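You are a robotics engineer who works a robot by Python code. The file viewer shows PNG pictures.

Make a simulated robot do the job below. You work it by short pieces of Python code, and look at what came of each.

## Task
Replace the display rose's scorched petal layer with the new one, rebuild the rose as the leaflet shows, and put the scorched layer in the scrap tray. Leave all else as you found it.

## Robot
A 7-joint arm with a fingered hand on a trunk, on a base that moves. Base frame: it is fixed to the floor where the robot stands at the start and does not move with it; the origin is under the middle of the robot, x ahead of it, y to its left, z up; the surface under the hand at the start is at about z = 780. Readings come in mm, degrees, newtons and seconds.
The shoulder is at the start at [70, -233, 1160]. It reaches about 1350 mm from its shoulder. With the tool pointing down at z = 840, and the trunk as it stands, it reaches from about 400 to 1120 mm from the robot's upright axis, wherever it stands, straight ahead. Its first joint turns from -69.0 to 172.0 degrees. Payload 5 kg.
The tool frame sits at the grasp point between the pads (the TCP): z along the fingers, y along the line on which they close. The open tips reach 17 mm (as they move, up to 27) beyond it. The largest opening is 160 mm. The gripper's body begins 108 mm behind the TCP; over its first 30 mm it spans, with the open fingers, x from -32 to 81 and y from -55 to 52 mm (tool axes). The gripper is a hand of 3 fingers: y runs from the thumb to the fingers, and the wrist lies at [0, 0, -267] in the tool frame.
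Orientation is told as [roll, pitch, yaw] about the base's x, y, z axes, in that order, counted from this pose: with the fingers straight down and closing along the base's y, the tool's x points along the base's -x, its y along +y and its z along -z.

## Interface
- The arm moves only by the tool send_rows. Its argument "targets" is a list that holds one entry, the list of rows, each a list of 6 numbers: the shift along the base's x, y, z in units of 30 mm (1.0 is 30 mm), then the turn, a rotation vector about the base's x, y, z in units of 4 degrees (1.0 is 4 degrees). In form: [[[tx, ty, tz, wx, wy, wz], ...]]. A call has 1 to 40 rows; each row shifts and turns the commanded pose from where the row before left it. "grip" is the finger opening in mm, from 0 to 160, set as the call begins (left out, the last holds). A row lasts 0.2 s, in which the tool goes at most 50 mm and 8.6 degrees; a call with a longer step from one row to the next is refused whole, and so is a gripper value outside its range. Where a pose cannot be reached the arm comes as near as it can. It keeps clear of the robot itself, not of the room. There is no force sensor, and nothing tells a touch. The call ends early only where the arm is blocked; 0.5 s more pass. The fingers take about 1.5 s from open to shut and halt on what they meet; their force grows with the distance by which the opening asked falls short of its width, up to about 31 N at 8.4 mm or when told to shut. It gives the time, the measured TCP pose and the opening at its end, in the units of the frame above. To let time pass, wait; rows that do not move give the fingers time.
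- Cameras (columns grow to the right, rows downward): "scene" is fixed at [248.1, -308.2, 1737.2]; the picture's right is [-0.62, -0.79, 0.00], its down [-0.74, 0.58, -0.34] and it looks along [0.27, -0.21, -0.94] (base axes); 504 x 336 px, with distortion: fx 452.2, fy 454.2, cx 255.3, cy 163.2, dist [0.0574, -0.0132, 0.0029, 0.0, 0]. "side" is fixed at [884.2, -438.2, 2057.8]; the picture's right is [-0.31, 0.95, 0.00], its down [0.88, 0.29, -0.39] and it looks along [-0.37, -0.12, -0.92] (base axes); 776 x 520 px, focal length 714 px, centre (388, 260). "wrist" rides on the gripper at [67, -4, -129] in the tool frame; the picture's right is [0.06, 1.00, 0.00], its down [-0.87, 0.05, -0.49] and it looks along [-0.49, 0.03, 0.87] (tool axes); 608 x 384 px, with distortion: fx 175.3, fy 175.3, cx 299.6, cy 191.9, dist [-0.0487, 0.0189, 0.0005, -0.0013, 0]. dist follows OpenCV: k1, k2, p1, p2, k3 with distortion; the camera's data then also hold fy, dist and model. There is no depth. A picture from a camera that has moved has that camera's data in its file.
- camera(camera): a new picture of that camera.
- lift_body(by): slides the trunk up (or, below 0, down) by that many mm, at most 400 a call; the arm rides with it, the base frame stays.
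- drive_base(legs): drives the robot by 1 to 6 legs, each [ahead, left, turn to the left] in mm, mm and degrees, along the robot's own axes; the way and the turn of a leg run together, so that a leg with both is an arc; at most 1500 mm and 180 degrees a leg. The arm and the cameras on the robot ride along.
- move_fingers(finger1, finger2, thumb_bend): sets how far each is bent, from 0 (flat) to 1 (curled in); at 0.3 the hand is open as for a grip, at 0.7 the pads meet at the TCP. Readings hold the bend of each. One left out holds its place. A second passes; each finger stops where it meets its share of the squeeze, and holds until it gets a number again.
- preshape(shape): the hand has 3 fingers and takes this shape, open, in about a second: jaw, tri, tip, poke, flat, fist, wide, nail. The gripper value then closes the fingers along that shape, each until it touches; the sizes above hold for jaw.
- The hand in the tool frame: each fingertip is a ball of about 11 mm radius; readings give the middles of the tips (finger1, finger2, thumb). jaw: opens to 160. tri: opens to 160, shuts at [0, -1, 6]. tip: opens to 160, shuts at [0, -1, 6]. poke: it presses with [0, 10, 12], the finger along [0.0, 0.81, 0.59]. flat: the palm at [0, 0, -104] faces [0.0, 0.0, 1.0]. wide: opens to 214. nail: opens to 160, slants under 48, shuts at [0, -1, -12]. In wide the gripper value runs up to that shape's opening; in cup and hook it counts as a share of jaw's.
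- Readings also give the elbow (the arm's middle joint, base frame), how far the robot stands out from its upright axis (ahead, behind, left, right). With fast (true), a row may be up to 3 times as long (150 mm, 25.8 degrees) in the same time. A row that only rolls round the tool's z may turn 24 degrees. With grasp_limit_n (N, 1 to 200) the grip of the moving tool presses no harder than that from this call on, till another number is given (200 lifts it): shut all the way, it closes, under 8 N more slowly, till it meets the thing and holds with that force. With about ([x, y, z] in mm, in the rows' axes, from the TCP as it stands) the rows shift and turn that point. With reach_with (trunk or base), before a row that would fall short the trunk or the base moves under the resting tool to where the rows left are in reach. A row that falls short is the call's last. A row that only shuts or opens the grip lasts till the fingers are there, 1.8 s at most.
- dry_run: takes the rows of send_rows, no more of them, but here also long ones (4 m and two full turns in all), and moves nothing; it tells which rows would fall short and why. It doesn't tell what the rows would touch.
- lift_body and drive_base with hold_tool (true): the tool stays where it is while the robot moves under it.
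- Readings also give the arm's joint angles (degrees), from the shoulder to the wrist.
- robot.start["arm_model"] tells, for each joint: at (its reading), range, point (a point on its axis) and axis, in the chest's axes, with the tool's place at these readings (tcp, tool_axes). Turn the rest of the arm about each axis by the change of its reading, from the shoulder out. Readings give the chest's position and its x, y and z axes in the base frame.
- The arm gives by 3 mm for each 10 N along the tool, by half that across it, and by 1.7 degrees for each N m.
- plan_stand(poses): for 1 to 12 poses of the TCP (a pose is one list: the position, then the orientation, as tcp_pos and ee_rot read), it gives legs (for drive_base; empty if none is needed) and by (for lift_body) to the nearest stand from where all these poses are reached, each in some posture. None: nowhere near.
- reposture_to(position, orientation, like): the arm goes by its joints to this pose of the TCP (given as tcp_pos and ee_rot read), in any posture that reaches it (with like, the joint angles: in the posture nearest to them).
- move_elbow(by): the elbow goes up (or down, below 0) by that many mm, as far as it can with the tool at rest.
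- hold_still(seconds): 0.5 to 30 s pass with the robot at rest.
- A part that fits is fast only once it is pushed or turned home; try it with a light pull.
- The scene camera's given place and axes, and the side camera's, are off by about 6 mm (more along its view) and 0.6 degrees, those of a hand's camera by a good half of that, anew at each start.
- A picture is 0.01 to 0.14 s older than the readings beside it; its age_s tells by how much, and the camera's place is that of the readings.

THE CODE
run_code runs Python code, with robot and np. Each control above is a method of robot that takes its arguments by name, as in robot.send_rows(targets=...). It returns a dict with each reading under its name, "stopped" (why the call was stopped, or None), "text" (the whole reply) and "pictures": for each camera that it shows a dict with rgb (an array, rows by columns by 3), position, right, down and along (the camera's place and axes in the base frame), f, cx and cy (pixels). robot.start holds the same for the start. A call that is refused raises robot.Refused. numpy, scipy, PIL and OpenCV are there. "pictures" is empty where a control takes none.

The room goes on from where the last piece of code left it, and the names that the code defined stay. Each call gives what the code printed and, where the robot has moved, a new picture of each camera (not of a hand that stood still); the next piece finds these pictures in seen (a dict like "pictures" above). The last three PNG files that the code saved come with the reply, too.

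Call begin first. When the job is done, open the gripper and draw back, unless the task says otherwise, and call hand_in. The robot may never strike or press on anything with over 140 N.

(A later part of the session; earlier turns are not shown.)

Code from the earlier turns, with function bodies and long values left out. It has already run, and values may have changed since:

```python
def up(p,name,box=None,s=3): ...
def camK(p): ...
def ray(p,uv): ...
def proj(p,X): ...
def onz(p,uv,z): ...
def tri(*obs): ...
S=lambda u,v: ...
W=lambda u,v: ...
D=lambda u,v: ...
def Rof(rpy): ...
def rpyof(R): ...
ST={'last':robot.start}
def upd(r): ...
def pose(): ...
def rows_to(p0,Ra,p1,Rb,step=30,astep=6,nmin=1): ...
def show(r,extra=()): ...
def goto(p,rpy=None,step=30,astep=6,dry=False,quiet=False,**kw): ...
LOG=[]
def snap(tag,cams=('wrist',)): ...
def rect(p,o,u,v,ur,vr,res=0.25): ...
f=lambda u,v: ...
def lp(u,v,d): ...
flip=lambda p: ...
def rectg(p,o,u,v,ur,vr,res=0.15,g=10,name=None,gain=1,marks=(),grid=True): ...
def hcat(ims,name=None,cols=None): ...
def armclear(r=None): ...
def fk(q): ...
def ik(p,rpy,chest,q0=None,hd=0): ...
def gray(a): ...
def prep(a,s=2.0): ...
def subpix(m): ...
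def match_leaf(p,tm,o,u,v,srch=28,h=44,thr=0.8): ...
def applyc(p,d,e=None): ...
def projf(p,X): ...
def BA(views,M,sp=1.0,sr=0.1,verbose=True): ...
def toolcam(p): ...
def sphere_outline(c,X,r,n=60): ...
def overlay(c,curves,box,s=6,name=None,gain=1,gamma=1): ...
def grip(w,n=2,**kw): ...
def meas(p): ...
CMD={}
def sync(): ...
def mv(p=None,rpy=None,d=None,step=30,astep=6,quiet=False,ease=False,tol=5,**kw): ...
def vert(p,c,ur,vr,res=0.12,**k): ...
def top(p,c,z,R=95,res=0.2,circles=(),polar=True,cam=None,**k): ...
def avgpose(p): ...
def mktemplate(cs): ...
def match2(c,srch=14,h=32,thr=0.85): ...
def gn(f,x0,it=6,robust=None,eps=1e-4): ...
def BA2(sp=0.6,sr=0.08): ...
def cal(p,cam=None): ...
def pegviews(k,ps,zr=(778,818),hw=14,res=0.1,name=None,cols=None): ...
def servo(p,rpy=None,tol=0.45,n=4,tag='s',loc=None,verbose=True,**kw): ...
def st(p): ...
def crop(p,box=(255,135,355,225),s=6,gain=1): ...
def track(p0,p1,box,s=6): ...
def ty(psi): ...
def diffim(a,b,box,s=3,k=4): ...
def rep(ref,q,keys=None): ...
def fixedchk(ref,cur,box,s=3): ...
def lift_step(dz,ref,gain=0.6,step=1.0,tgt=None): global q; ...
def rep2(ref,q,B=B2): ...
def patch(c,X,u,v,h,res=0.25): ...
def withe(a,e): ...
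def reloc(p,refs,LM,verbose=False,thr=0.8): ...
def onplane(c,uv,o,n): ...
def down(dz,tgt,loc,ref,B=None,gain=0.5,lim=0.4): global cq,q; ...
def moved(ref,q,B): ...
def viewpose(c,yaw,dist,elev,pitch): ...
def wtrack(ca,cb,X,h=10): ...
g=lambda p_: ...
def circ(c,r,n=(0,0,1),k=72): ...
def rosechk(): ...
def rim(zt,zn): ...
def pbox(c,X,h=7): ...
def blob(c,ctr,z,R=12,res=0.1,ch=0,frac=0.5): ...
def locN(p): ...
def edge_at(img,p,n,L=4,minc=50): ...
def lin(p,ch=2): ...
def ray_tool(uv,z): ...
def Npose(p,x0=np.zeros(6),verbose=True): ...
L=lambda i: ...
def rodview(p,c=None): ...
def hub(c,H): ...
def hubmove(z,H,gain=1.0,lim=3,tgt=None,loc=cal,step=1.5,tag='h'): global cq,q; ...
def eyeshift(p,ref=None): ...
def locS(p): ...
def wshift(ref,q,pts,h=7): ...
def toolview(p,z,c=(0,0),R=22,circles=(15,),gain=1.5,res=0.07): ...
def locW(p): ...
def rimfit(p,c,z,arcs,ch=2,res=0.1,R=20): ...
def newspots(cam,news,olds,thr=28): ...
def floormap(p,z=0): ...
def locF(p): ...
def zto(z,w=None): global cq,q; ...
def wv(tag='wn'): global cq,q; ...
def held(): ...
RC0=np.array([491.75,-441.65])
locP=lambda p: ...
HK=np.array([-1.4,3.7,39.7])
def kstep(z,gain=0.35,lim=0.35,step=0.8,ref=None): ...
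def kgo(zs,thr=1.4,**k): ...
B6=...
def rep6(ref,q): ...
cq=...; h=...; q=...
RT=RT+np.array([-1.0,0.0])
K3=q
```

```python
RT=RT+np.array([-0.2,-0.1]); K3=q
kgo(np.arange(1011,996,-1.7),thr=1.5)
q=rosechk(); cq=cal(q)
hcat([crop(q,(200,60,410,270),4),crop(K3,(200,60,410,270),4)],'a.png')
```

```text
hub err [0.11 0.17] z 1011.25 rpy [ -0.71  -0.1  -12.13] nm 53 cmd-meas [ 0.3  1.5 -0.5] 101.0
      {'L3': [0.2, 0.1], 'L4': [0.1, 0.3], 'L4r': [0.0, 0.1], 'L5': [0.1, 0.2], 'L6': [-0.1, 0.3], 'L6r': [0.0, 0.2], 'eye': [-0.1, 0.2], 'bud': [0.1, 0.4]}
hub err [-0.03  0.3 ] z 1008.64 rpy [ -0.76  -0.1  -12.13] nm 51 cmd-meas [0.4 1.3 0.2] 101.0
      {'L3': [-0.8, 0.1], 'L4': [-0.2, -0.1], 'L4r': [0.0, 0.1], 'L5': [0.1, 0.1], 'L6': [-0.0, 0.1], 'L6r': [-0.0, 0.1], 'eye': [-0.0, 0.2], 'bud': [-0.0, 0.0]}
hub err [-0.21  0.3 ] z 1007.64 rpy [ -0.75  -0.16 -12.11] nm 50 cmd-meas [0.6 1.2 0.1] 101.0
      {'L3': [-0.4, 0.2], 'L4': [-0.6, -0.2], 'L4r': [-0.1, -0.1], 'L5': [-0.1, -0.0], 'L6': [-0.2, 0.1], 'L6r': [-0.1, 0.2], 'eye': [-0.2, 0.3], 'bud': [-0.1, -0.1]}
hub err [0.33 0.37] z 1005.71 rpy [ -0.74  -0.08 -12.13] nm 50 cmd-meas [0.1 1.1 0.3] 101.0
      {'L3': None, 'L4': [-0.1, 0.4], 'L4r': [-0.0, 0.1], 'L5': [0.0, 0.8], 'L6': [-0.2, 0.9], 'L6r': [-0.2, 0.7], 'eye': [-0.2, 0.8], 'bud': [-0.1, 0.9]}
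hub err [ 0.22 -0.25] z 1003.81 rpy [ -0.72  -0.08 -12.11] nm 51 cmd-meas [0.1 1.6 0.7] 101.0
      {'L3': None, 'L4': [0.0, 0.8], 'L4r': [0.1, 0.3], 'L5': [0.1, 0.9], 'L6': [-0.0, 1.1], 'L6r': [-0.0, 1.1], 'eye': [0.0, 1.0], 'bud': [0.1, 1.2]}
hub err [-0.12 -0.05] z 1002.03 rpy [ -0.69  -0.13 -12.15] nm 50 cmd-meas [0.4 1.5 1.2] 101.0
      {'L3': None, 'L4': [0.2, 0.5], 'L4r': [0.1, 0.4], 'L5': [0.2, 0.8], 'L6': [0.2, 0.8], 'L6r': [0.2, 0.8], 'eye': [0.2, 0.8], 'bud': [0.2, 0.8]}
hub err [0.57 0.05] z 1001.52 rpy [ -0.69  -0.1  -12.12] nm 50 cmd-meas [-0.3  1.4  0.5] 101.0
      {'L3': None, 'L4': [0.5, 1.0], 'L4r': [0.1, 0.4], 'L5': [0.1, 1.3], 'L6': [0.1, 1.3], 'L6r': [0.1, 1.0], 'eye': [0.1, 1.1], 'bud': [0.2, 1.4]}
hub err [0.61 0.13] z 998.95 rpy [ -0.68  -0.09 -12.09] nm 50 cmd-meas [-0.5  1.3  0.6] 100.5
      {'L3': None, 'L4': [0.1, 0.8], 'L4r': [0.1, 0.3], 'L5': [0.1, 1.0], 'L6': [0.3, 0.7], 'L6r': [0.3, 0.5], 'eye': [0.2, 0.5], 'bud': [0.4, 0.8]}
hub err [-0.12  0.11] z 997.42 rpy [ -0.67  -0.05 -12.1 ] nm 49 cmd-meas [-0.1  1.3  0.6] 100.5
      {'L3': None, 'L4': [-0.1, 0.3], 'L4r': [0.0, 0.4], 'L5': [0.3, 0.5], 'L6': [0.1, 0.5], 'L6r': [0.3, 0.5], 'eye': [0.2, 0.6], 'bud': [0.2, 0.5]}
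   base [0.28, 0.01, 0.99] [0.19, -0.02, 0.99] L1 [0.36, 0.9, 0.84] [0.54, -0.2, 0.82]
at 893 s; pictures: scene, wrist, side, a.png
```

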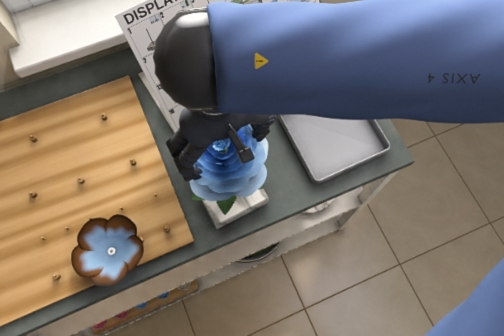

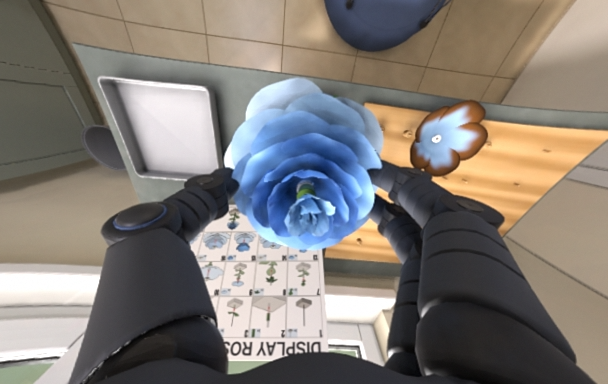

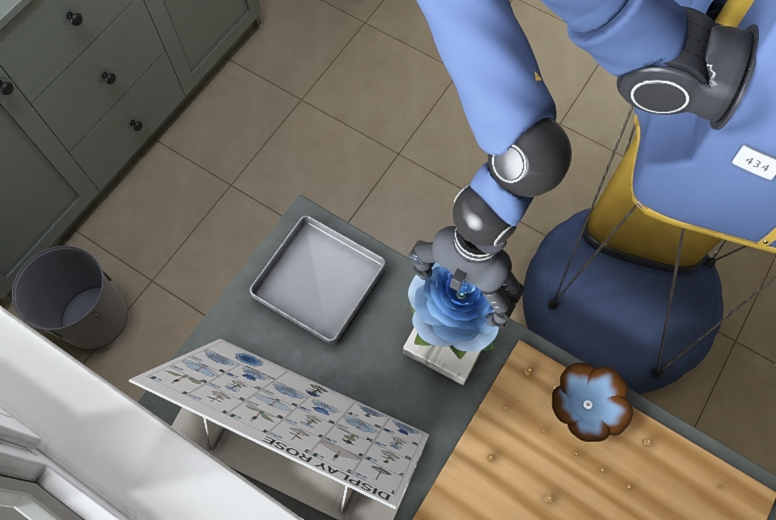

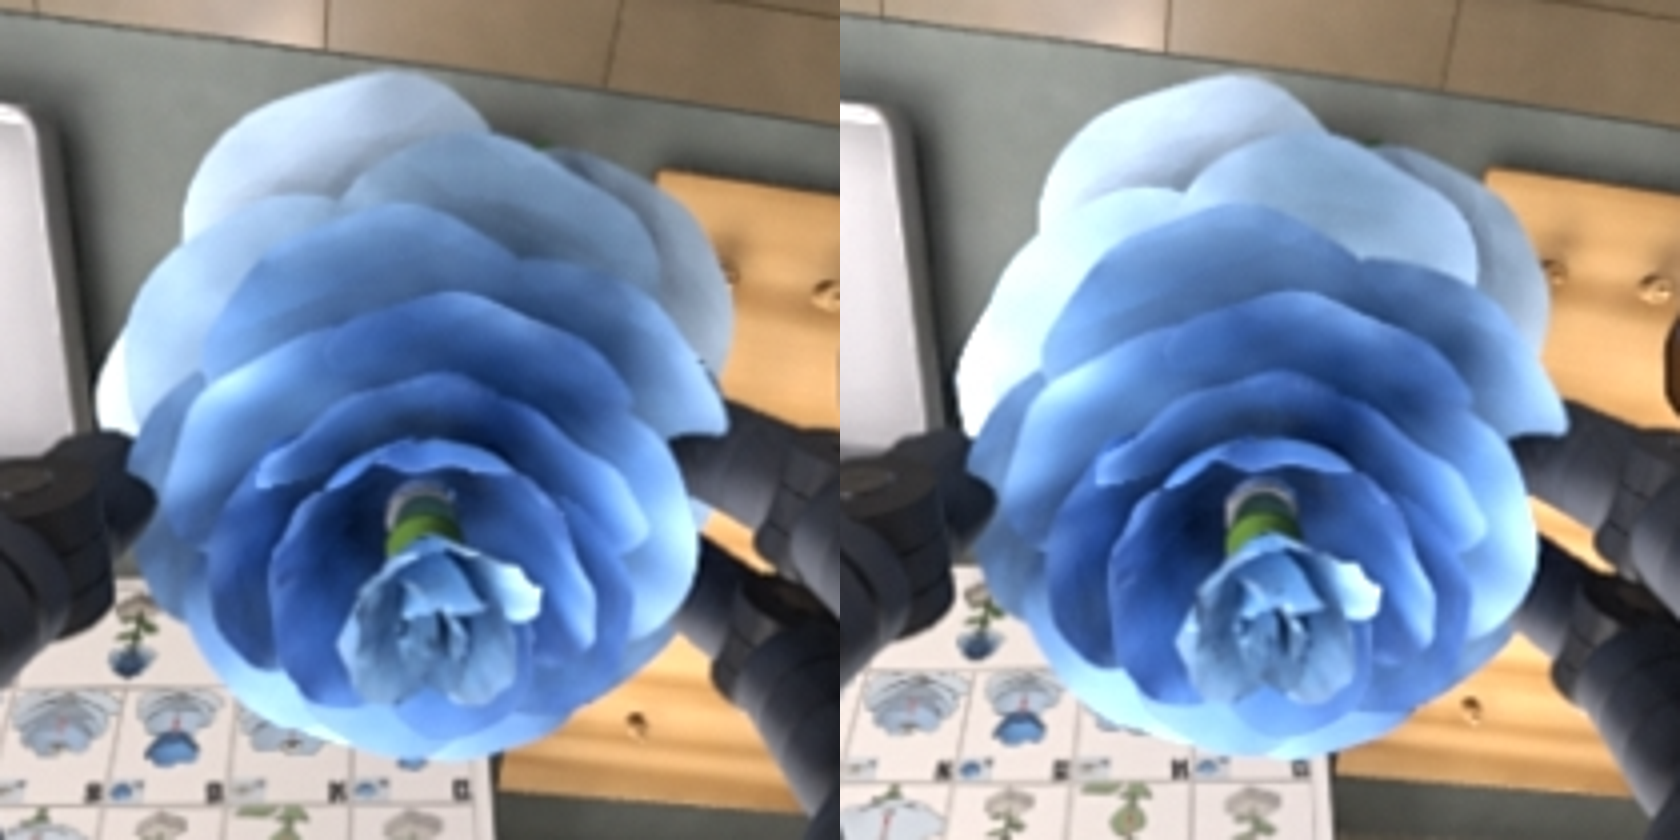

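```python
K4=q; RT=RT+np.array([-0.15,0]); ims=[]
for z in (996.3,995.2,994.1,993):
    o=kstep(z,ref=K4); ims.append(crop(q,(275,168,340,243),6))
    if o['bud'] is None or np.linalg.norm((o['bud']-o['L6'])[:2])>1.5: print('STOP'); break
hcat([crop(K4,(275,168,340,243),6)]+ims,'a.png')
```

```text
hub err [-0.37 -0.02] z 996.88 rpy [ -0.68  -0.06 -12.09] nm 49 cmd-meas [ 0.3  1.4 -0. ] 100.5
      {'L3': [-1.0, -0.2], 'L4': [-0.1, -0.2], 'L4r': [0.0, 0.0], 'L5': [0.0, 0.2], 'L6': [0.0, 0.2], 'L6r': [0.0, 0.2], 'eye': [-0.1, 0.2], 'bud': [-0.0, 0.1]}
hub err [-0.6   0.39] z 994.88 rpy [ -0.73  -0.13 -12.11] nm 49 cmd-meas [0.7 0.9 0.3] 100.5
      {'L3': [-1.4, -0.2], 'L4': [-0.9, -0.7], 'L4r': [-0.0, -0.1], 'L5': [0.1, 0.0], 'L6': None, 'L6r': None, 'eye': None, 'bud': [4.8, 2.3]}
Traceback (most recent call last):
  File "code158", line 4, in <module>
    if o['bud'] is None or np.linalg.norm((o['bud']-o['L6'])[:2])>1.5: print('STOP'); break
                                           ~~~~~~~~^~~~~~~~
TypeError: unsupported operand type(s) for -: 'float' and 'NoneType'
at 894 s; pictures: scene, wrist, side
```

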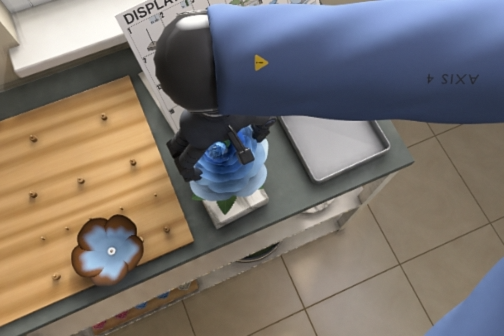

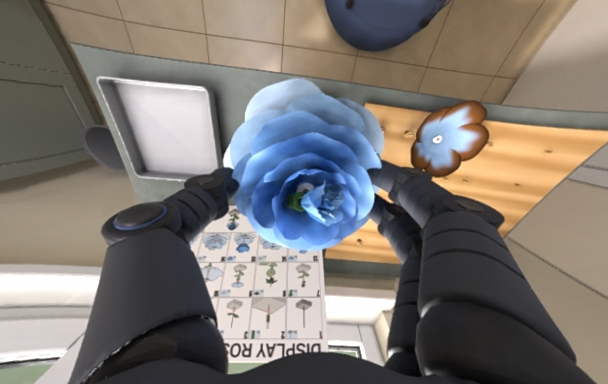

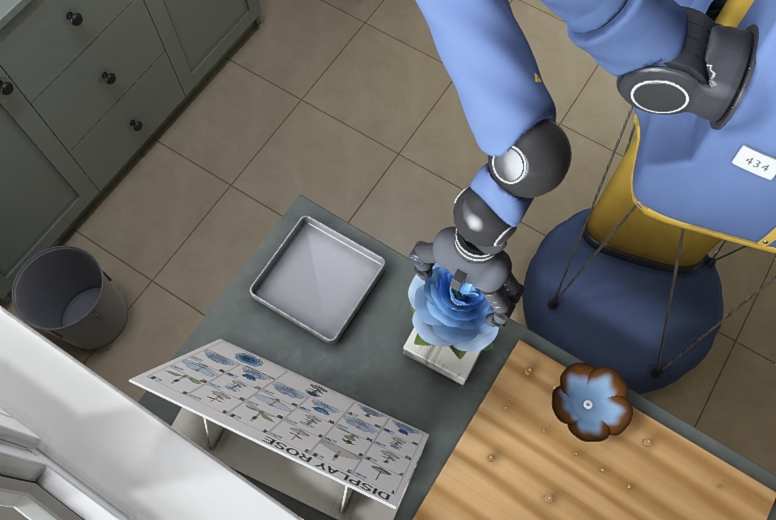

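```python
pp=snap('budfell',('wrist','scene','side')); q=pp['wrist']; cq=cal(q)
hcat([crop(q,(250,140,370,250),7,gain=1.3),crop(K4,(250,140,370,250),7,gain=1.3)],'a.png')
hcat([crop(pp['scene'],(190,120,260,190),10),crop(pp['side'],(425,260,495,330),10)],'b.png')
```

```text
at 894 s; pictures: a.png, b.png
```

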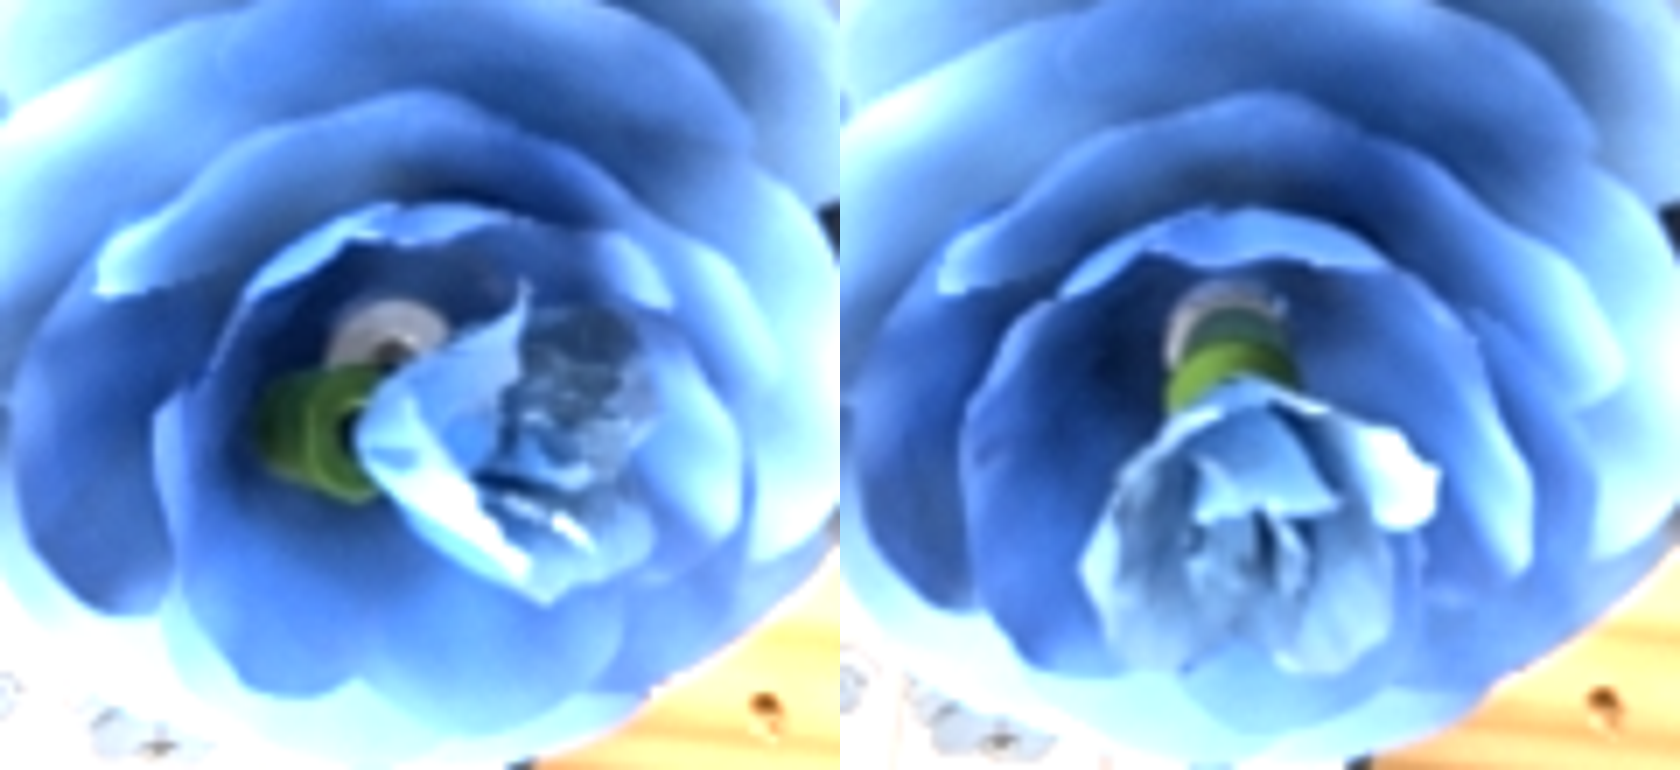

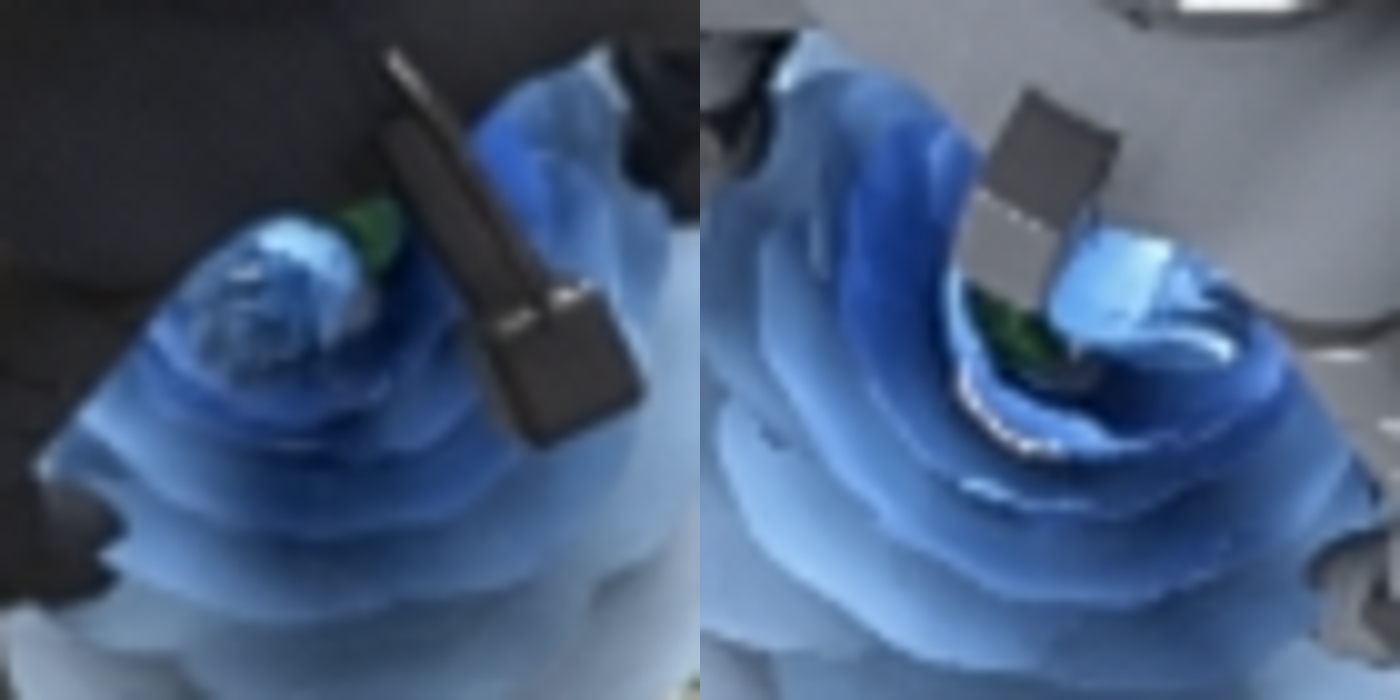

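```python
for i in range(0,128):
    p=LOG[i]
    if p['cam']=='wrist':
        c=cal(p); print(i,p['tag'],c['T'].round(1).tolist(),rpyof(c['Rt']).round(0).tolist(),p['tips'])
```

```text
1, -92.4, 4.9]]
51 orb30 [496.5, -437.3, 1112.6] [1.0, -28.0, 57.0] [[14.8, 90.7, 7.3], [-14.9, 90.0, 7.1], [-0.1, -92.4, 4.9]]
52 orb65 [493.3, -434.3, 1111.9] [1.0, -28.0, 92.0] [[14.8, 90.7, 7.3], [-14.9, 90.0, 7.1], [-0.1, -92.4, 4.9]]
53 orb100 [491.1, -433.2, 1112.1] [0.0, -28.0, 127.0] [[14.8, 90.7, 7.3], [-14.9, 90.0, 7.1], [-0.1, -92.4, 4.9]]
54 sync [491.1, -433.2, 1112.1] [0.0, -28.0, 127.0] [[14.8, 90.7, 7.3], [-14.9, 90.0, 7.1], [-0.1, -92.4, 4.9]]
55 c1030_160 [648.7, -650.6, 1029.6] [0.0, 0.0, 160.0] [[15.0, 65.0, 7.2], [-15.2, 65.5, 7.1], [-0.1, -67.0, 5.3]]
56 c1030_120 [650.5, -650.8, 1029.4] [0.0, -0.0, 120.0] [[15.0, 65.0, 7.2], [-15.2, 65.5, 7.1], [-0.1, -67.0, 5.3]]
57 c1030_80 [650.3, -650.5, 1029.2] [0.0, -0.0, 80.0] [[15.0, 65.0, 7.2], [-15.2, 65.5, 7.1], [-0.1, -67.0, 5.3]]
58 c1030_40 [649.3, -650.7, 1029.1] [0.0, 0.0, 40.0] [[15.0, 65.0, 7.2], [-15.2, 65.5, 7.1], [-0.1, -67.0, 5.3]]
59 c1030_0 [648.5, -651.3, 1028.9] [0.0, 0.0, -0.0] [[15.0, 65.0, 7.2], [-15.2, 65.5, 7.1], [-0.1, -67.0, 5.3]]
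60 c1030_-40 [649.0, -651.2, 1028.5] [0.0, 0.0, -40.0] [[15.0, 65.0, 7.2], [-15.2, 65.5, 7.1], [-0.1, -67.0, 5.3]]
61 c1030_-80 [648.1, -650.8, 1028.4] [0.0, 0.0, -80.0] [[15.0, 65.0, 7.2], [-15.2, 65.5, 7.1], [-0.1, -67.0, 5.3]]
62 c960_-70 [609.8, -651.3, 957.2] [0.0, 0.0, -70.0] [[15.0, 65.0, 7.2], [-15.2, 65.5, 7.1], [-0.1, -67.0, 5.3]]
63 c960_-30 [609.1, -652.5, 958.8] [0.0, 0.0, -30.0] [[15.0, 65.0, 7.2], [-15.2, 65.5, 7.1], [-0.1, -67.0, 5.3]]
64 c960_10 [609.8, -651.4, 959.4] [0.0, 0.0, 10.0] [[15.0, 65.0, 7.2], [-15.2, 65.5, 7.1], [-0.1, -67.0, 5.3]]
65 c960_50 [610.0, -651.3, 959.5] [0.0, 0.0, 50.0] [[15.0, 65.0, 7.2], [-15.2, 65.5, 7.1], [-0.1, -67.0, 5.3]]
66 c960_90 [610.4, -650.5, 959.7] [0.0, -0.0, 90.0] [[15.0, 65.0, 7.2], [-15.2, 65.5, 7.1], [-0.1, -67.0, 5.3]]
67 c960_130 [610.0, -650.1, 958.9] [0.0, -0.0, 130.0] [[15.0, 65.0, 7.2], [-15.2, 65.5, 7.1], [-0.1, -67.0, 5.3]]
68 sv0 [708.3, -203.5, 858.1] [0.0, 0.0, -15.0] [[14.9, 79.7, 5.8], [-15.3, 80.2, 6.2], [0.3, -82.3, 5.2]]
69 sv1 [708.5, -203.4, 839.5] [0.0, 0.0, -15.0] [[14.9, 79.7, 5.8], [-15.3, 80.2, 6.2], [0.3, -82.3, 5.2]]
70 sv2 [699.4, -199.8, 849.8] [0.0, 0.0, 45.0] [[14.9, 79.7, 5.8], [-15.3, 80.2, 6.2], [0.3, -82.3, 5.2]]
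71 sv3 [689.9, -215.2, 850.1] [0.0, -0.0, 105.0] [[14.9, 79.7, 5.8], [-15.3, 80.2, 6.2], [0.3, -82.3, 5.2]]
72 sv4 [604.1, -236.8, 849.2] [-0.0, -0.0, 105.0] [[14.9, 79.7, 5.8], [-15.3, 80.2, 6.2], [0.3, -82.3, 5.2]]
73 sv5 [602.9, -237.0, 839.4] [0.0, 0.0, 45.0] [[14.9, 79.7, 5.8], [-15.3, 80.2, 6.2], [0.3, -82.3, 5.2]]
74 sv6 [602.0, -238.1, 839.2] [0.0, 0.0, -15.0] [[14.9, 79.7, 5.8], [-15.3, 80.2, 6.2], [0.3, -82.3, 5.2]]
75 sv7 [530.0, -234.2, 834.8] [0.0, -0.0, -15.0] [[14.9, 79.7, 5.8], [-15.3, 80.2, 6.2], [0.3, -82.3, 5.2]]
76 sv8 [530.6, -233.0, 835.1] [0.0, 0.0, 45.0] [[14.9, 79.7, 5.8], [-15.3, 80.2, 6.2], [0.3, -82.3, 5.2]]
77 s [491.0, -443.3, 1095.5] [0.0, 0.0, -17.0] [[14.5, 28.0, 6.4], [-14.7, 27.4, 5.7], [0.1, -29.8, 5.6]]
78 s [491.2, -442.2, 1094.8] [-0.0, -0.0, -17.0] [[14.5, 28.0, 6.4], [-14.7, 27.4, 5.7], [0.1, -29.8, 5.6]]
79 b [491.5, -443.1, 1078.4] [-0.0, -0.0, -17.0] [[14.5, 28.0, 6.4], [-14.7, 27.4, 5.7], [0.1, -29.8, 5.6]]
80 b [492.2, -442.4, 1075.2] [-0.0, 0.0, -17.0] [[14.5, 28.0, 6.4], [-14.7, 27.4, 5.7], [0.1, -29.8, 5.6]]
81 b [492.1, -442.6, 1072.0] [-0.0, -0.0, -17.0] [[14.5, 28.0, 6.4], [-14.7, 27.4, 5.7], [0.1, -29.8, 5.6]]
82 b [490.9, -441.3, 1070.8] [-0.0, -0.0, -17.0] [[14.5, 28.0, 6.4], [-14.7, 27.4, 5.7], [0.1, -29.8, 5.6]]
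83 b [490.3, -441.8, 1070.1] [-0.0, -0.0, -17.0] [[14.5, 28.0, 6.4], [-14.7, 27.4, 5.7], [0.1, -29.8, 5.6]]
84 b [490.4, -441.9, 1069.4] [-0.0, 0.0, -17.0] [[14.5, 28.0, 6.4], [-14.7, 27.4, 5.7], [0.1, -29.8, 5.6]]
85 b [490.4, -442.0, 1069.8] [-0.0, 0.0, -17.0] [[15.6, 20.8, 6.5], [-14.4, 20.7, 6.6], [-0.6, -24.5, 5.4]]
86 b [490.4, -442.0, 1069.8] [-0.0, 0.0, -17.0] [[15.6, 20.8, 6.5], [-14.4, 20.7, 6.6], [-0.6, -24.5, 5.4]]
87 b [490.8, -441.3, 1071.1] [-0.0, -0.0, -17.0] [[15.6, 19.2, 5.9], [-14.7, 18.5, 5.8], [0.7, -20.1, 3.6]]
88 b [490.1, -441.7, 1073.0] [-0.0, -0.0, -17.0] [[15.5, 18.0, 6.1], [-14.8, 17.8, 5.4], [-0.2, -19.1, 3.8]]
89 b [490.3, -441.6, 1076.0] [-0.0, -0.0, -17.0] [[14.9, 16.4, 5.8], [-14.9, 17.4, 6.1], [-0.4, -17.6, 4.4]]
90 s [490.2, -441.7, 1075.8] [-0.0, -0.0, -17.0] [[14.5, 26.6, 5.7], [-14.7, 26.9, 6.1], [-0.1, -28.1, 4.9]]
91 s [491.2, -441.4, 1070.8] [-0.0, -0.0, -17.0] [[14.5, 26.6, 5.7], [-14.7, 26.9, 6.1], [-0.1, -28.1, 4.9]]
92 b [491.3, -441.6, 1072.0] [-0.0, 0.0, -17.0] [[15.1, 14.9, 5.0], [-15.0, 15.3, 6.2], [0.2, -20.4, 4.3]]
93 b [491.0, -440.6, 1074.2] [-0.0, -0.0, -17.0] [[15.3, 11.4, 5.4], [-15.2, 11.1, 6.0], [0.1, -15.1, 1.9]]
94 b [491.7, -441.3, 1074.7] [-0.0, -0.0, -17.0] [[15.3, 11.4, 5.4], [-15.2, 11.1, 6.0], [-0.3, -12.4, 1.6]]
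97 z [491.7, -441.3, 1074.7] [-0.0, -0.0, -17.0] [[15.3, 11.4, 5.4], [-15.2, 11.1, 6.0], [-0.3, -12.4, 1.6]]
98 ov1 [548.6, -443.3, 1107.3] [0.0, 0.0, 0.0] [[14.7, 83.1, 5.9], [-14.6, 83.4, 6.5], [-0.5, -85.1, 4.8]]
99 s [491.2, -446.7, 1058.8] [0.0, 0.0, -13.0] [[14.6, 80.0, 6.1], [-14.5, 79.9, 5.5], [-0.3, -82.2, 4.9]]
100 s [490.7, -444.8, 1045.4] [0.0, 0.0, -13.0] [[14.6, 80.0, 6.1], [-14.5, 79.9, 5.5], [-0.3, -82.2, 4.9]]
101 g [489.8, -444.7, 1035.3] [0.0, 0.0, -13.0] [[14.6, 80.0, 6.1], [-14.5, 79.9, 5.5], [-0.3, -82.2, 4.9]]
102 g [490.2, -444.1, 1031.1] [0.0, -0.0, -13.0] [[14.6, 80.0, 6.1], [-14.5, 79.9, 5.5], [-0.3, -82.2, 4.9]]
103 s [490.2, -444.1, 1031.1] [0.0, -0.0, -13.0] [[14.6, 80.0, 6.1], [-14.5, 79.9, 5.5], [-0.3, -82.2, 4.9]]
104 s [490.3, -444.8, 1028.5] [0.0, -0.0, -13.0] [[14.6, 80.0, 6.1], [-14.5, 79.9, 5.5], [-0.3, -82.2, 4.9]]
105 g [490.1, -444.8, 1028.7] [0.0, -0.0, -13.0] [[14.6, 74.7, 6.0], [-14.9, 74.6, 5.7], [-0.1, -77.6, 5.2]]
106 g [490.1, -444.8, 1028.7] [0.0, -0.0, -13.0] [[14.7, 74.0, 6.3], [-14.7, 74.4, 5.6], [-0.5, -74.5, 4.6]]
107 g [490.1, -444.7, 1028.7] [0.0, -0.0, -13.0] [[14.9, 71.2, 7.0], [-15.2, 70.7, 6.9], [0.4, -72.2, 4.5]]
108 g [490.1, -444.8, 1028.7] [0.0, -0.0, -13.0] [[14.8, 69.6, 5.6], [-14.8, 68.5, 6.1], [-0.4, -70.3, 5.3]]
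109 g [490.1, -444.7, 1028.7] [0.0, -0.0, -13.0] [[15.6, 67.9, 5.8], [-15.0, 67.8, 6.3], [-1.2, -68.8, 4.9]]
110 g [490.1, -444.7, 1028.7] [0.0, -0.0, -13.0] [[15.3, 66.2, 6.0], [-15.4, 66.0, 6.5], [-0.5, -66.2, 5.2]]
111 g [490.1, -444.7, 1028.8] [0.0, -0.0, -13.0] [[14.9, 63.6, 5.4], [-15.1, 63.6, 5.8], [0.5, -65.7, 5.3]]
112 g [490.1, -444.7, 1028.6] [0.0, -0.0, -13.0] [[14.9, 62.2, 6.5], [-14.9, 62.9, 6.3], [0.4, -64.2, 4.2]]
113 g [490.0, -444.7, 1028.7] [0.0, -0.0, -13.0] [[14.9, 60.1, 6.1], [-15.4, 61.0, 6.2], [-0.1, -61.1, 5.1]]
114 g [489.8, -445.1, 1029.1] [0.0, -0.0, -13.0] [[14.9, 60.1, 6.1], [-15.4, 61.0, 6.2], [-0.1, -61.1, 5.1]]
115 g [489.2, -444.7, 1030.0] [0.0, -0.0, -13.0] [[14.9, 60.1, 6.1], [-15.4, 61.0, 6.2], [-0.1, -61.1, 5.1]]
116 g [489.3, -444.5, 1032.2] [0.0, 0.0, -13.0] [[14.9, 60.1, 6.1], [-15.4, 61.0, 6.2], [-0.1, -61.1, 5.1]]
119 g [490.2, -444.8, 1037.9] [0.0, -0.0, -13.0] [[14.9, 60.1, 6.1], [-15.4, 61.0, 6.2], [-0.1, -61.1, 5.1]]
120 g [490.2, -444.8, 1040.0] [0.0, -0.0, -13.0] [[14.9, 60.1, 6.1], [-15.4, 61.0, 6.2], [-0.1, -61.1, 5.1]]
121 g [490.0, -445.2, 1043.4] [-0.0, -0.0, -13.0] [[14.9, 60.1, 6.1], [-15.4, 61.0, 6.2], [0.4, -59.8, 5.0]]
122 g [490.5, -444.7, 1046.2] [-0.0, -0.0, -13.0] [[14.9, 60.1, 6.1], [-15.4, 61.0, 6.2], [0.4, -59.8, 5.0]]
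123 g [489.7, -444.8, 1051.4] [-0.0, -0.0, -13.0] [[14.9, 60.1, 6.1], [-15.4, 61.0, 6.2], [0.4, -59.8, 5.0]]
124 g [490.5, -445.2, 1056.1] [-0.0, -0.0, -13.0] [[14.9, 60.1, 6.1], [-15.4, 61.0, 6.2], [0.4, -59.8, 5.0]]
125 g [490.2, -444.5, 1062.1] [-0.0, -0.0, -13.0] [[14.9, 60.1, 6.1], [-15.4, 61.0, 6.2], [0.4, -61.4, 4.9]]
126 g [490.2, -444.4, 1067.9] [-0.0, -0.0, -13.0] [[14.9, 60.1, 6.1], [-15.4, 61.0, 6.2], [0.4, -61.4, 4.9]]
127 g [490.7, -444.2, 1074.6] [-0.0, -0.0, -13.0] [[14.9, 60.1, 6.1], [-15.4, 61.0, 6.2], [-0.4, -60.0, 5.1]]
at 894 s; pictures: none, as the robot has not moved
```

```python
for i in range(0,51):
    p=LOG[i]
    if p['cam']=='wrist':
        c=cal(p); d=np.r_[RC0,1050]-c['position']; print(i,p['tag'],'dist',round(np.linalg.norm(d)),'el',round(np.degrees(np.arcsin(-d[2]/np.linalg.norm(d)))),'az',round(np.degrees(np.arctan2(d[1],d[0]))),end=' | ')
print()
for i in range(128,162):
    p=LOG[i]
    if p['cam']=='wrist':
        c=cal(p); print(i,p['tag'],c['T'].round().tolist(),end=' | ')
w9=[p for p in LOG if p['tag']=='w9'][0]
vert(w9,RC0,(-70,70),(975,1085),0.1)[0].save('a.png')
hcat([crop(LOG[i],(255,135,355,235),4) for i in (84,85,87,88,89,92,93,94)],'b.png',cols=4)
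```

```text
0 w1 dist 309 el 52 az 91 | 1 w2 dist 240 el 6 az 104 | 2 w3 dist 296 el -13 az 102 | 3 w4 dist 332 el -22 az 94 | 4 w5 dist 204 el -23 az 106 | 5 w6 dist 235 el 9 az 88 | 6 w7 dist 339 el 16 az 81 | 7 w8 dist 312 el 0 az 89 | 8 w9 dist 248 el -2 az 90 | 9 w10 dist 267 el 23 az 86 | 10 w11 dist 250 el 52 az 74 | 11 w12 dist 211 el 75 az 5 | 12 w13 dist 180 el 87 az 44 | 13 w14 dist 229 el 76 az -138 | 14 w15 dist 338 el 36 az -113 | 15 w16 dist 314 el 13 az -112 | 16 w17 dist 310 el -5 az -114 | 17 w18 dist 335 el -19 az -112 | 18 w19 dist 331 el -20 az -101 | 19 w20 dist 292 el 15 az -116 | 33 h dist 312 el 58 az 157 | 35 h dist 312 el 58 az 157 | 37 h dist 312 el 58 az 157 | 39 h dist 312 el 58 az 157 | 41 h dist 312 el 58 az 157 | 43 h dist 312 el 58 az 157 | 45 h dist 312 el 58 az 157 | 47 h dist 312 el 58 az 157 | 48 x dist 312 el 58 az 157 | 49 orb0 dist 180 el 51 az 3 | 50 orb-30 dist 179 el 52 az 1 | 
128 g [490.0, -445.0, 1080.0] | 129 g [490.0, -445.0, 1086.0] | 130 g [490.0, -444.0, 1092.0] | 131 rod1 [585.0, -425.0, 1110.0] | 132 rod2 [600.0, -330.0, 1111.0] | 135 pl [706.0, -208.0, 870.0] | 136 s [707.0, -208.0, 854.0] | 137 s [707.0, -207.0, 853.0] | 138 s [708.0, -208.0, 853.0] | 139 s [707.0, -208.0, 852.0] | 140 d [706.0, -207.0, 852.0] | 141 d [707.0, -207.0, 850.0] | 142 d [709.0, -207.0, 848.0] | 143 d [708.0, -207.0, 847.0] | 144 d [706.0, -207.0, 844.0] | 145 d [708.0, -208.0, 845.0] | 146 d [708.0, -208.0, 845.0] | 147 d [707.0, -208.0, 843.0] | 148 d [706.0, -207.0, 841.0] | 149 d [707.0, -207.0, 841.0] | 150 d [705.0, -208.0, 841.0] | 151 d [705.0, -208.0, 841.0] | 152 d [705.0, -209.0, 841.0] | 153 d [705.0, -209.0, 841.0] | 154 d [705.0, -209.0, 841.0] | 155 d [705.0, -209.0, 841.0] | 156 d [705.0, -209.0, 841.0] | 157 pw [705.0, -209.0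, 841.0] | 158 pu [707.0, -207.0, 860.0] | 159 pu2 [707.0, -208.0, 950.0] | 160 wv [482.0, -463.0, 1042.0] | 161 wv [472.0, -499.0, 1017.0] |
at 894 s; pictures: a.png, b.png
```

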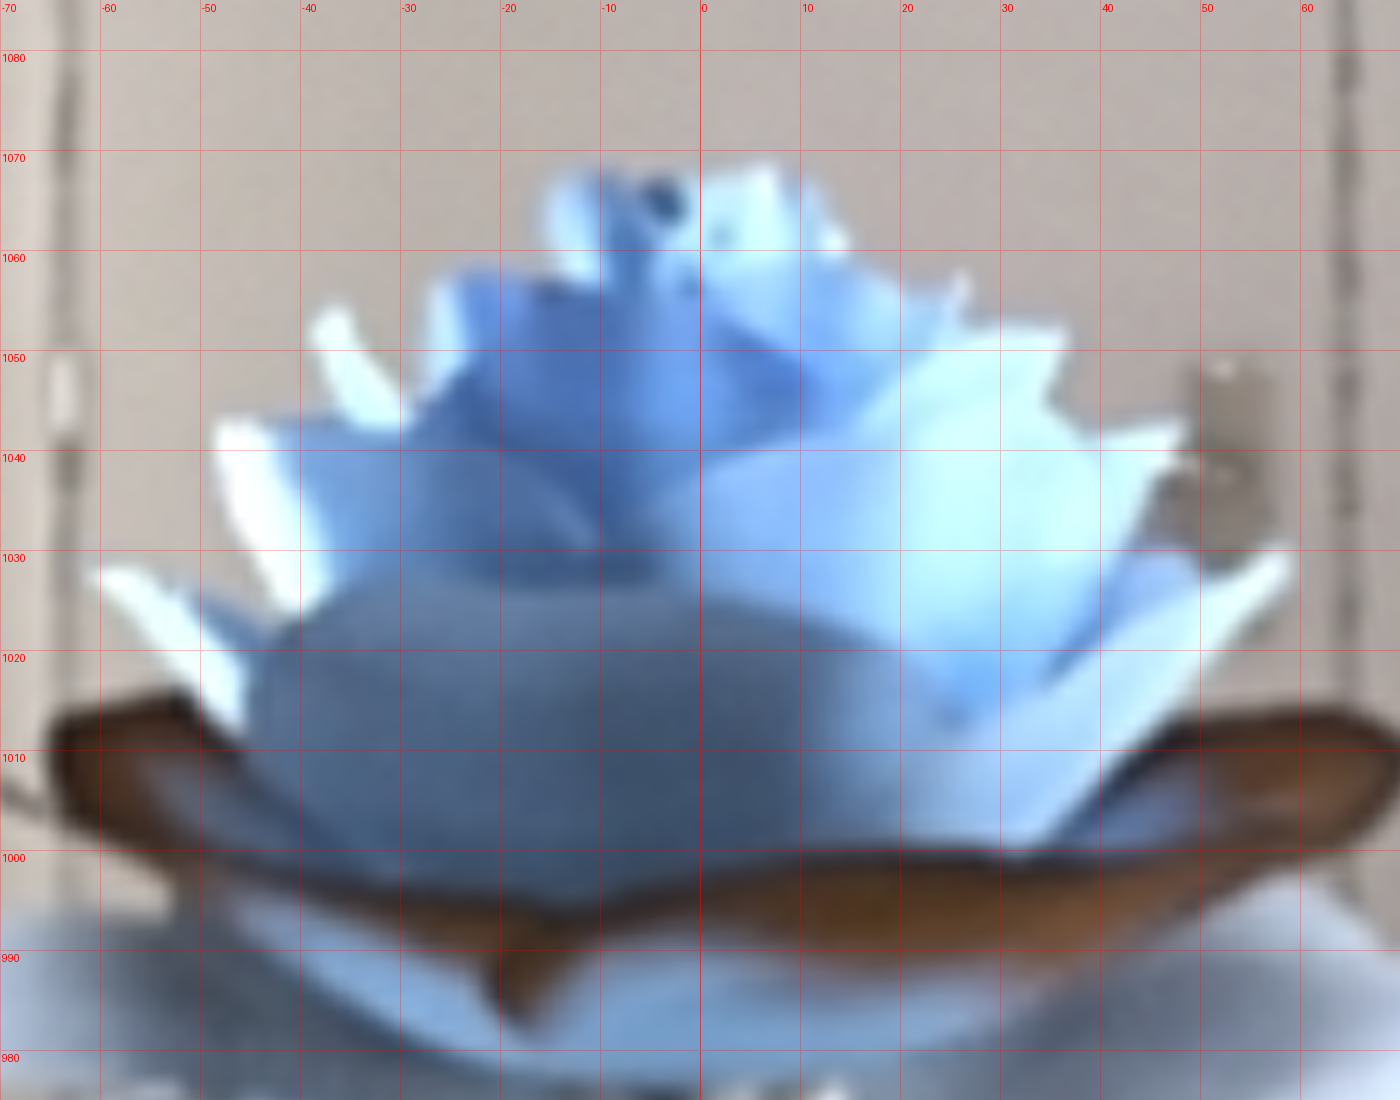

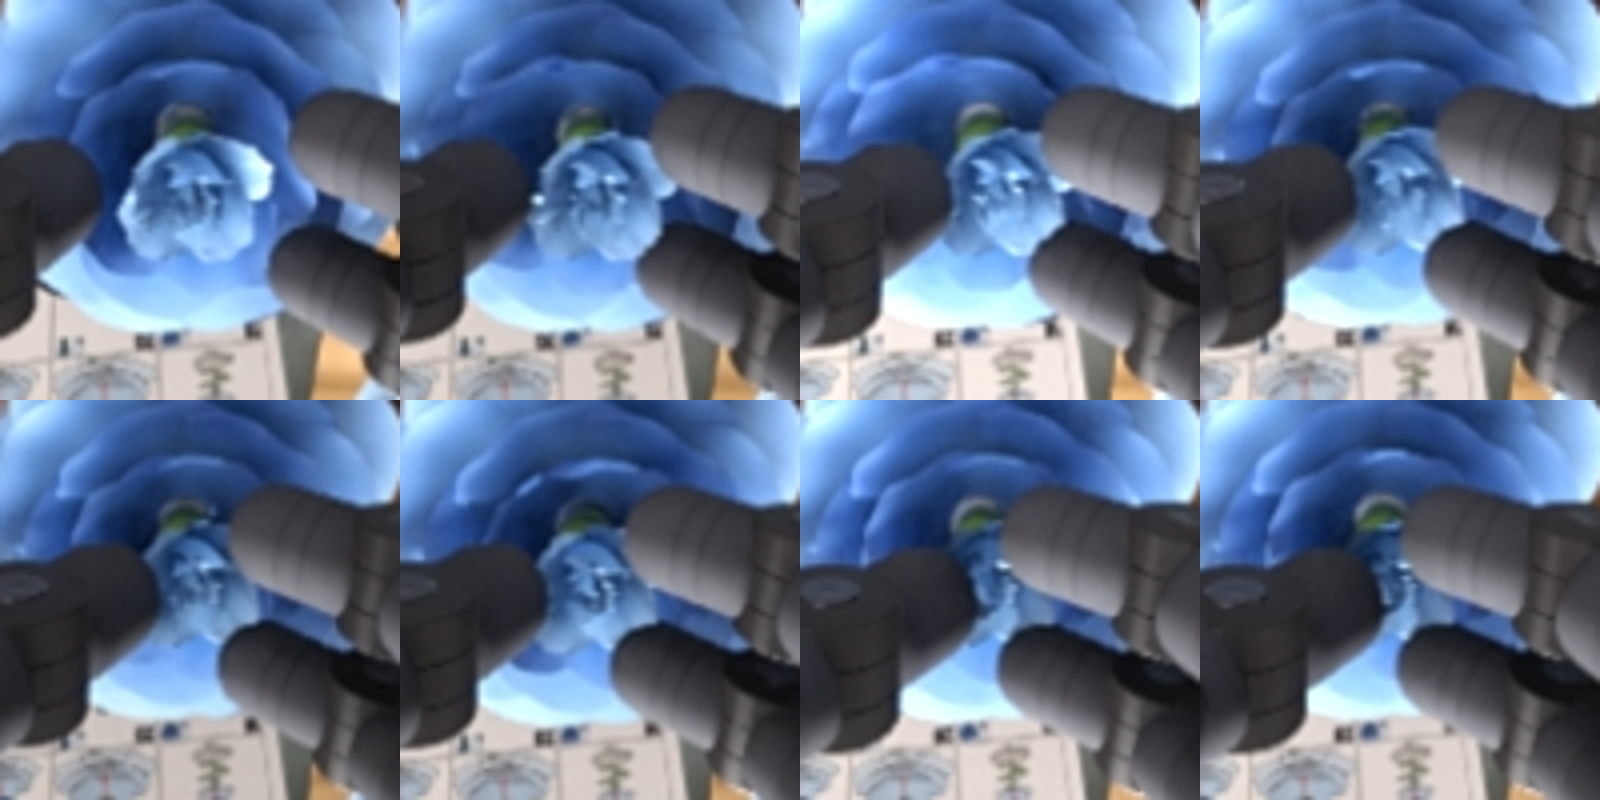

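```python
K5=q; ims=[]
B7={'L4':(300,125,335,138),'L4r':(362,186,376,216),'L4l':(238,178,256,200),'L5':(259,169,279,185),'L6':(282,165,327,177)}
for z in (993.5,992,990.5,989,988):
    hubmove(z,HK,0.3,0.3,tgt=RT,step=0.7); rep2(K5,q,B7); ims.append(crop(q,(260,155,365,250),5,gain=1.2))
hcat([crop(K5,(260,155,365,250),5,gain=1.2)]+ims,'a.png',cols=3)
```

```text
hub err [-0.18 -0.55] z 992.8 rpy [ -0.65  -0.11 -12.11] nm 48 cmd-meas [0.5 1.8 1. ] 100.5
{'L4': [0.73, 0.8, 0.96], 'L4r': [0.27, 0.06, 0.99], 'L4l': [0.15, 0.35, 0.99], 'L5': [0.14, 0.45, 0.95], 'L6': None}
hub err [ 0.54 -0.29] z 992.41 rpy [ -0.68  -0.08 -12.12] nm 48 cmd-meas [-0.2  1.7  0.6] 100.5
{'L4': [1.06, 0.73, 0.96], 'L4r': [0.32, 0.12, 0.98], 'L4l': [0.06, 0.34, 0.98], 'L5': [-0.11, 0.43, 0.93], 'L6': None}
hub err [ 0.41 -0.45] z 990.04 rpy [ -0.71  -0.09 -12.09] nm 46 cmd-meas [-0.2  1.9  1.1] 100.5
{'L4': [1.1, 1.23, 0.94], 'L4r': [0.04, 0.5, 0.96], 'L4l': [0.01, 0.42, 0.99], 'L5': [-0.03, 0.55, 0.92], 'L6': None}
hub err [ 0.04 -0.2 ] z 989.69 rpy [ -0.7   -0.04 -12.13] nm 45 cmd-meas [0.  1.8 0.4] 100.5
{'L4': [0.93, 0.98, 0.95], 'L4r': [0.02, 0.51, 0.95], 'L4l': [0.03, 0.41, 0.99], 'L5': [-0.29, 0.44, 0.94], 'L6': None}
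hub err [-0.    0.14] z 987.93 rpy [ -0.69  -0.12 -12.13] nm 44 cmd-meas [0.1 1.5 0.4] 100.5
{'L4': [0.21, 1.04, 0.95], 'L4r': [-0.28, 0.22, 0.95], 'L4l': [-0.08, 0.23, 0.98], 'L5': [-0.52, 0.3, 0.93], 'L6': None}
at 898 s; pictures: scene, wrist, side, a.png
```

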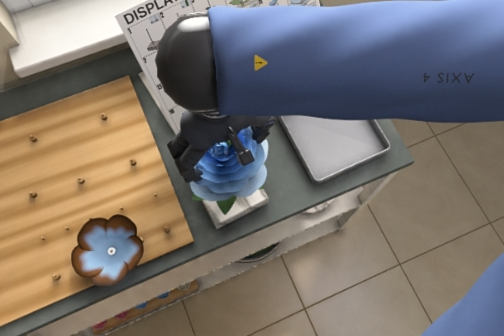

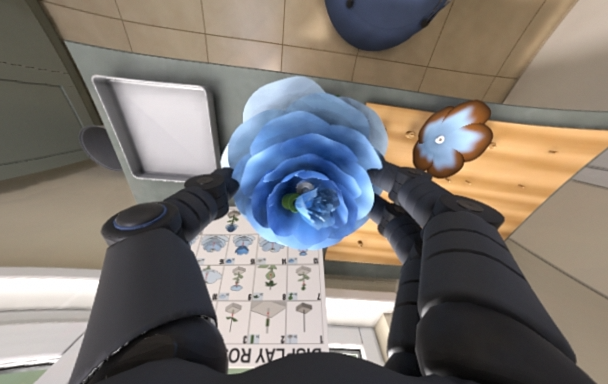

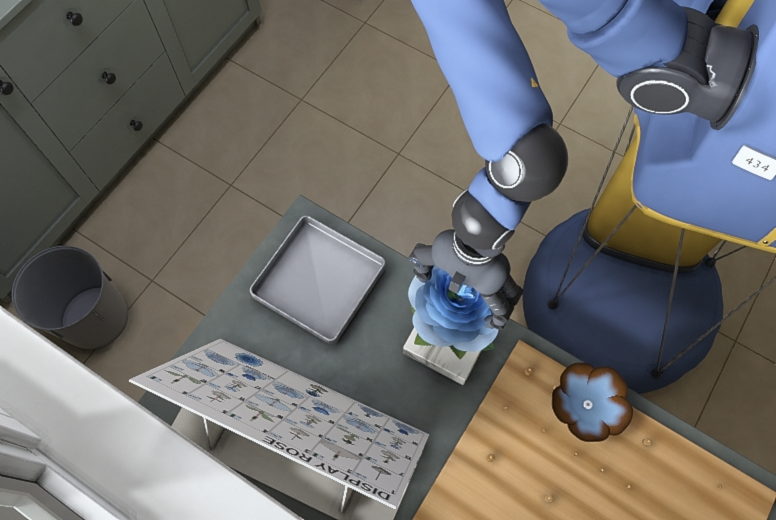

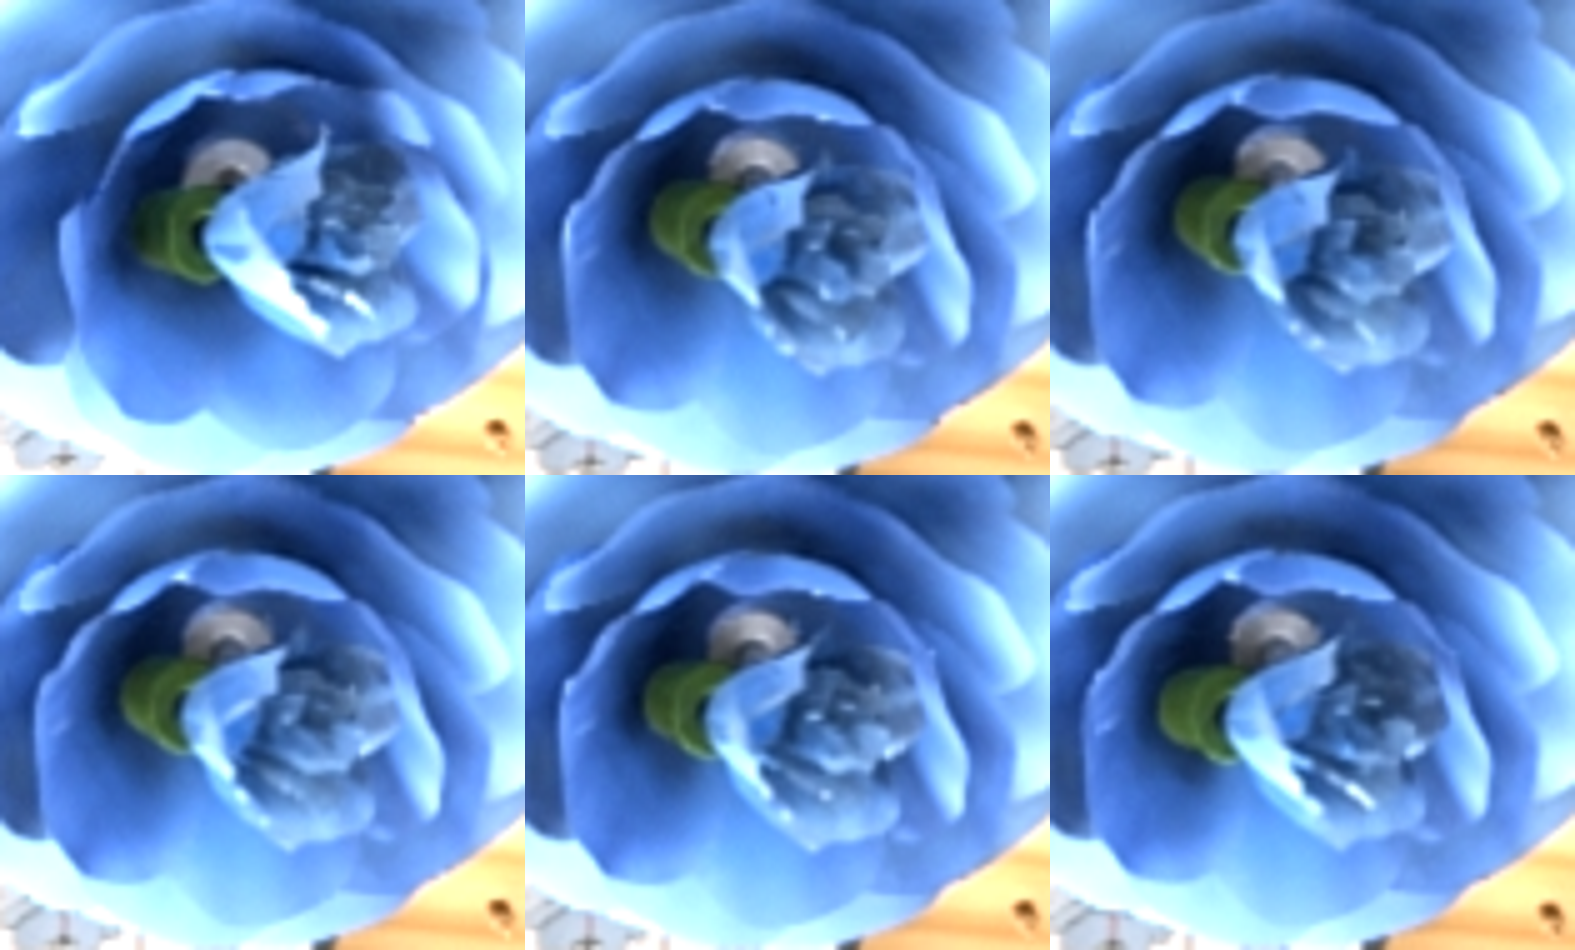

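```python
import inspect
q=snap('k'); cq=cal(q); print(hub(cq,HK), cq['nm'])
qa=q
hubmove(986.9,HK,0.3,0.3,tgt=RT,step=0.7)
rosechk()
hcat([crop(qa,(200,100,420,300),3),crop(q,(200,100,420,300),3)],'a.png')
```

```text
[ 490.08 -441.62  987.91] 45
hub err [-0.29  0.5 ] z 987.43 rpy [ -0.73  -0.1  -12.14] nm 44 cmd-meas [ 0.4  1.1 -0.1] 100.4
   base [0.32, 0.01, 0.99] [0.21, -0.03, 0.99] L1 [0.24, 1.01, 0.82] [0.62, -0.14, 0.83]
at 899 s; pictures: scene, wrist, side, a.png
```

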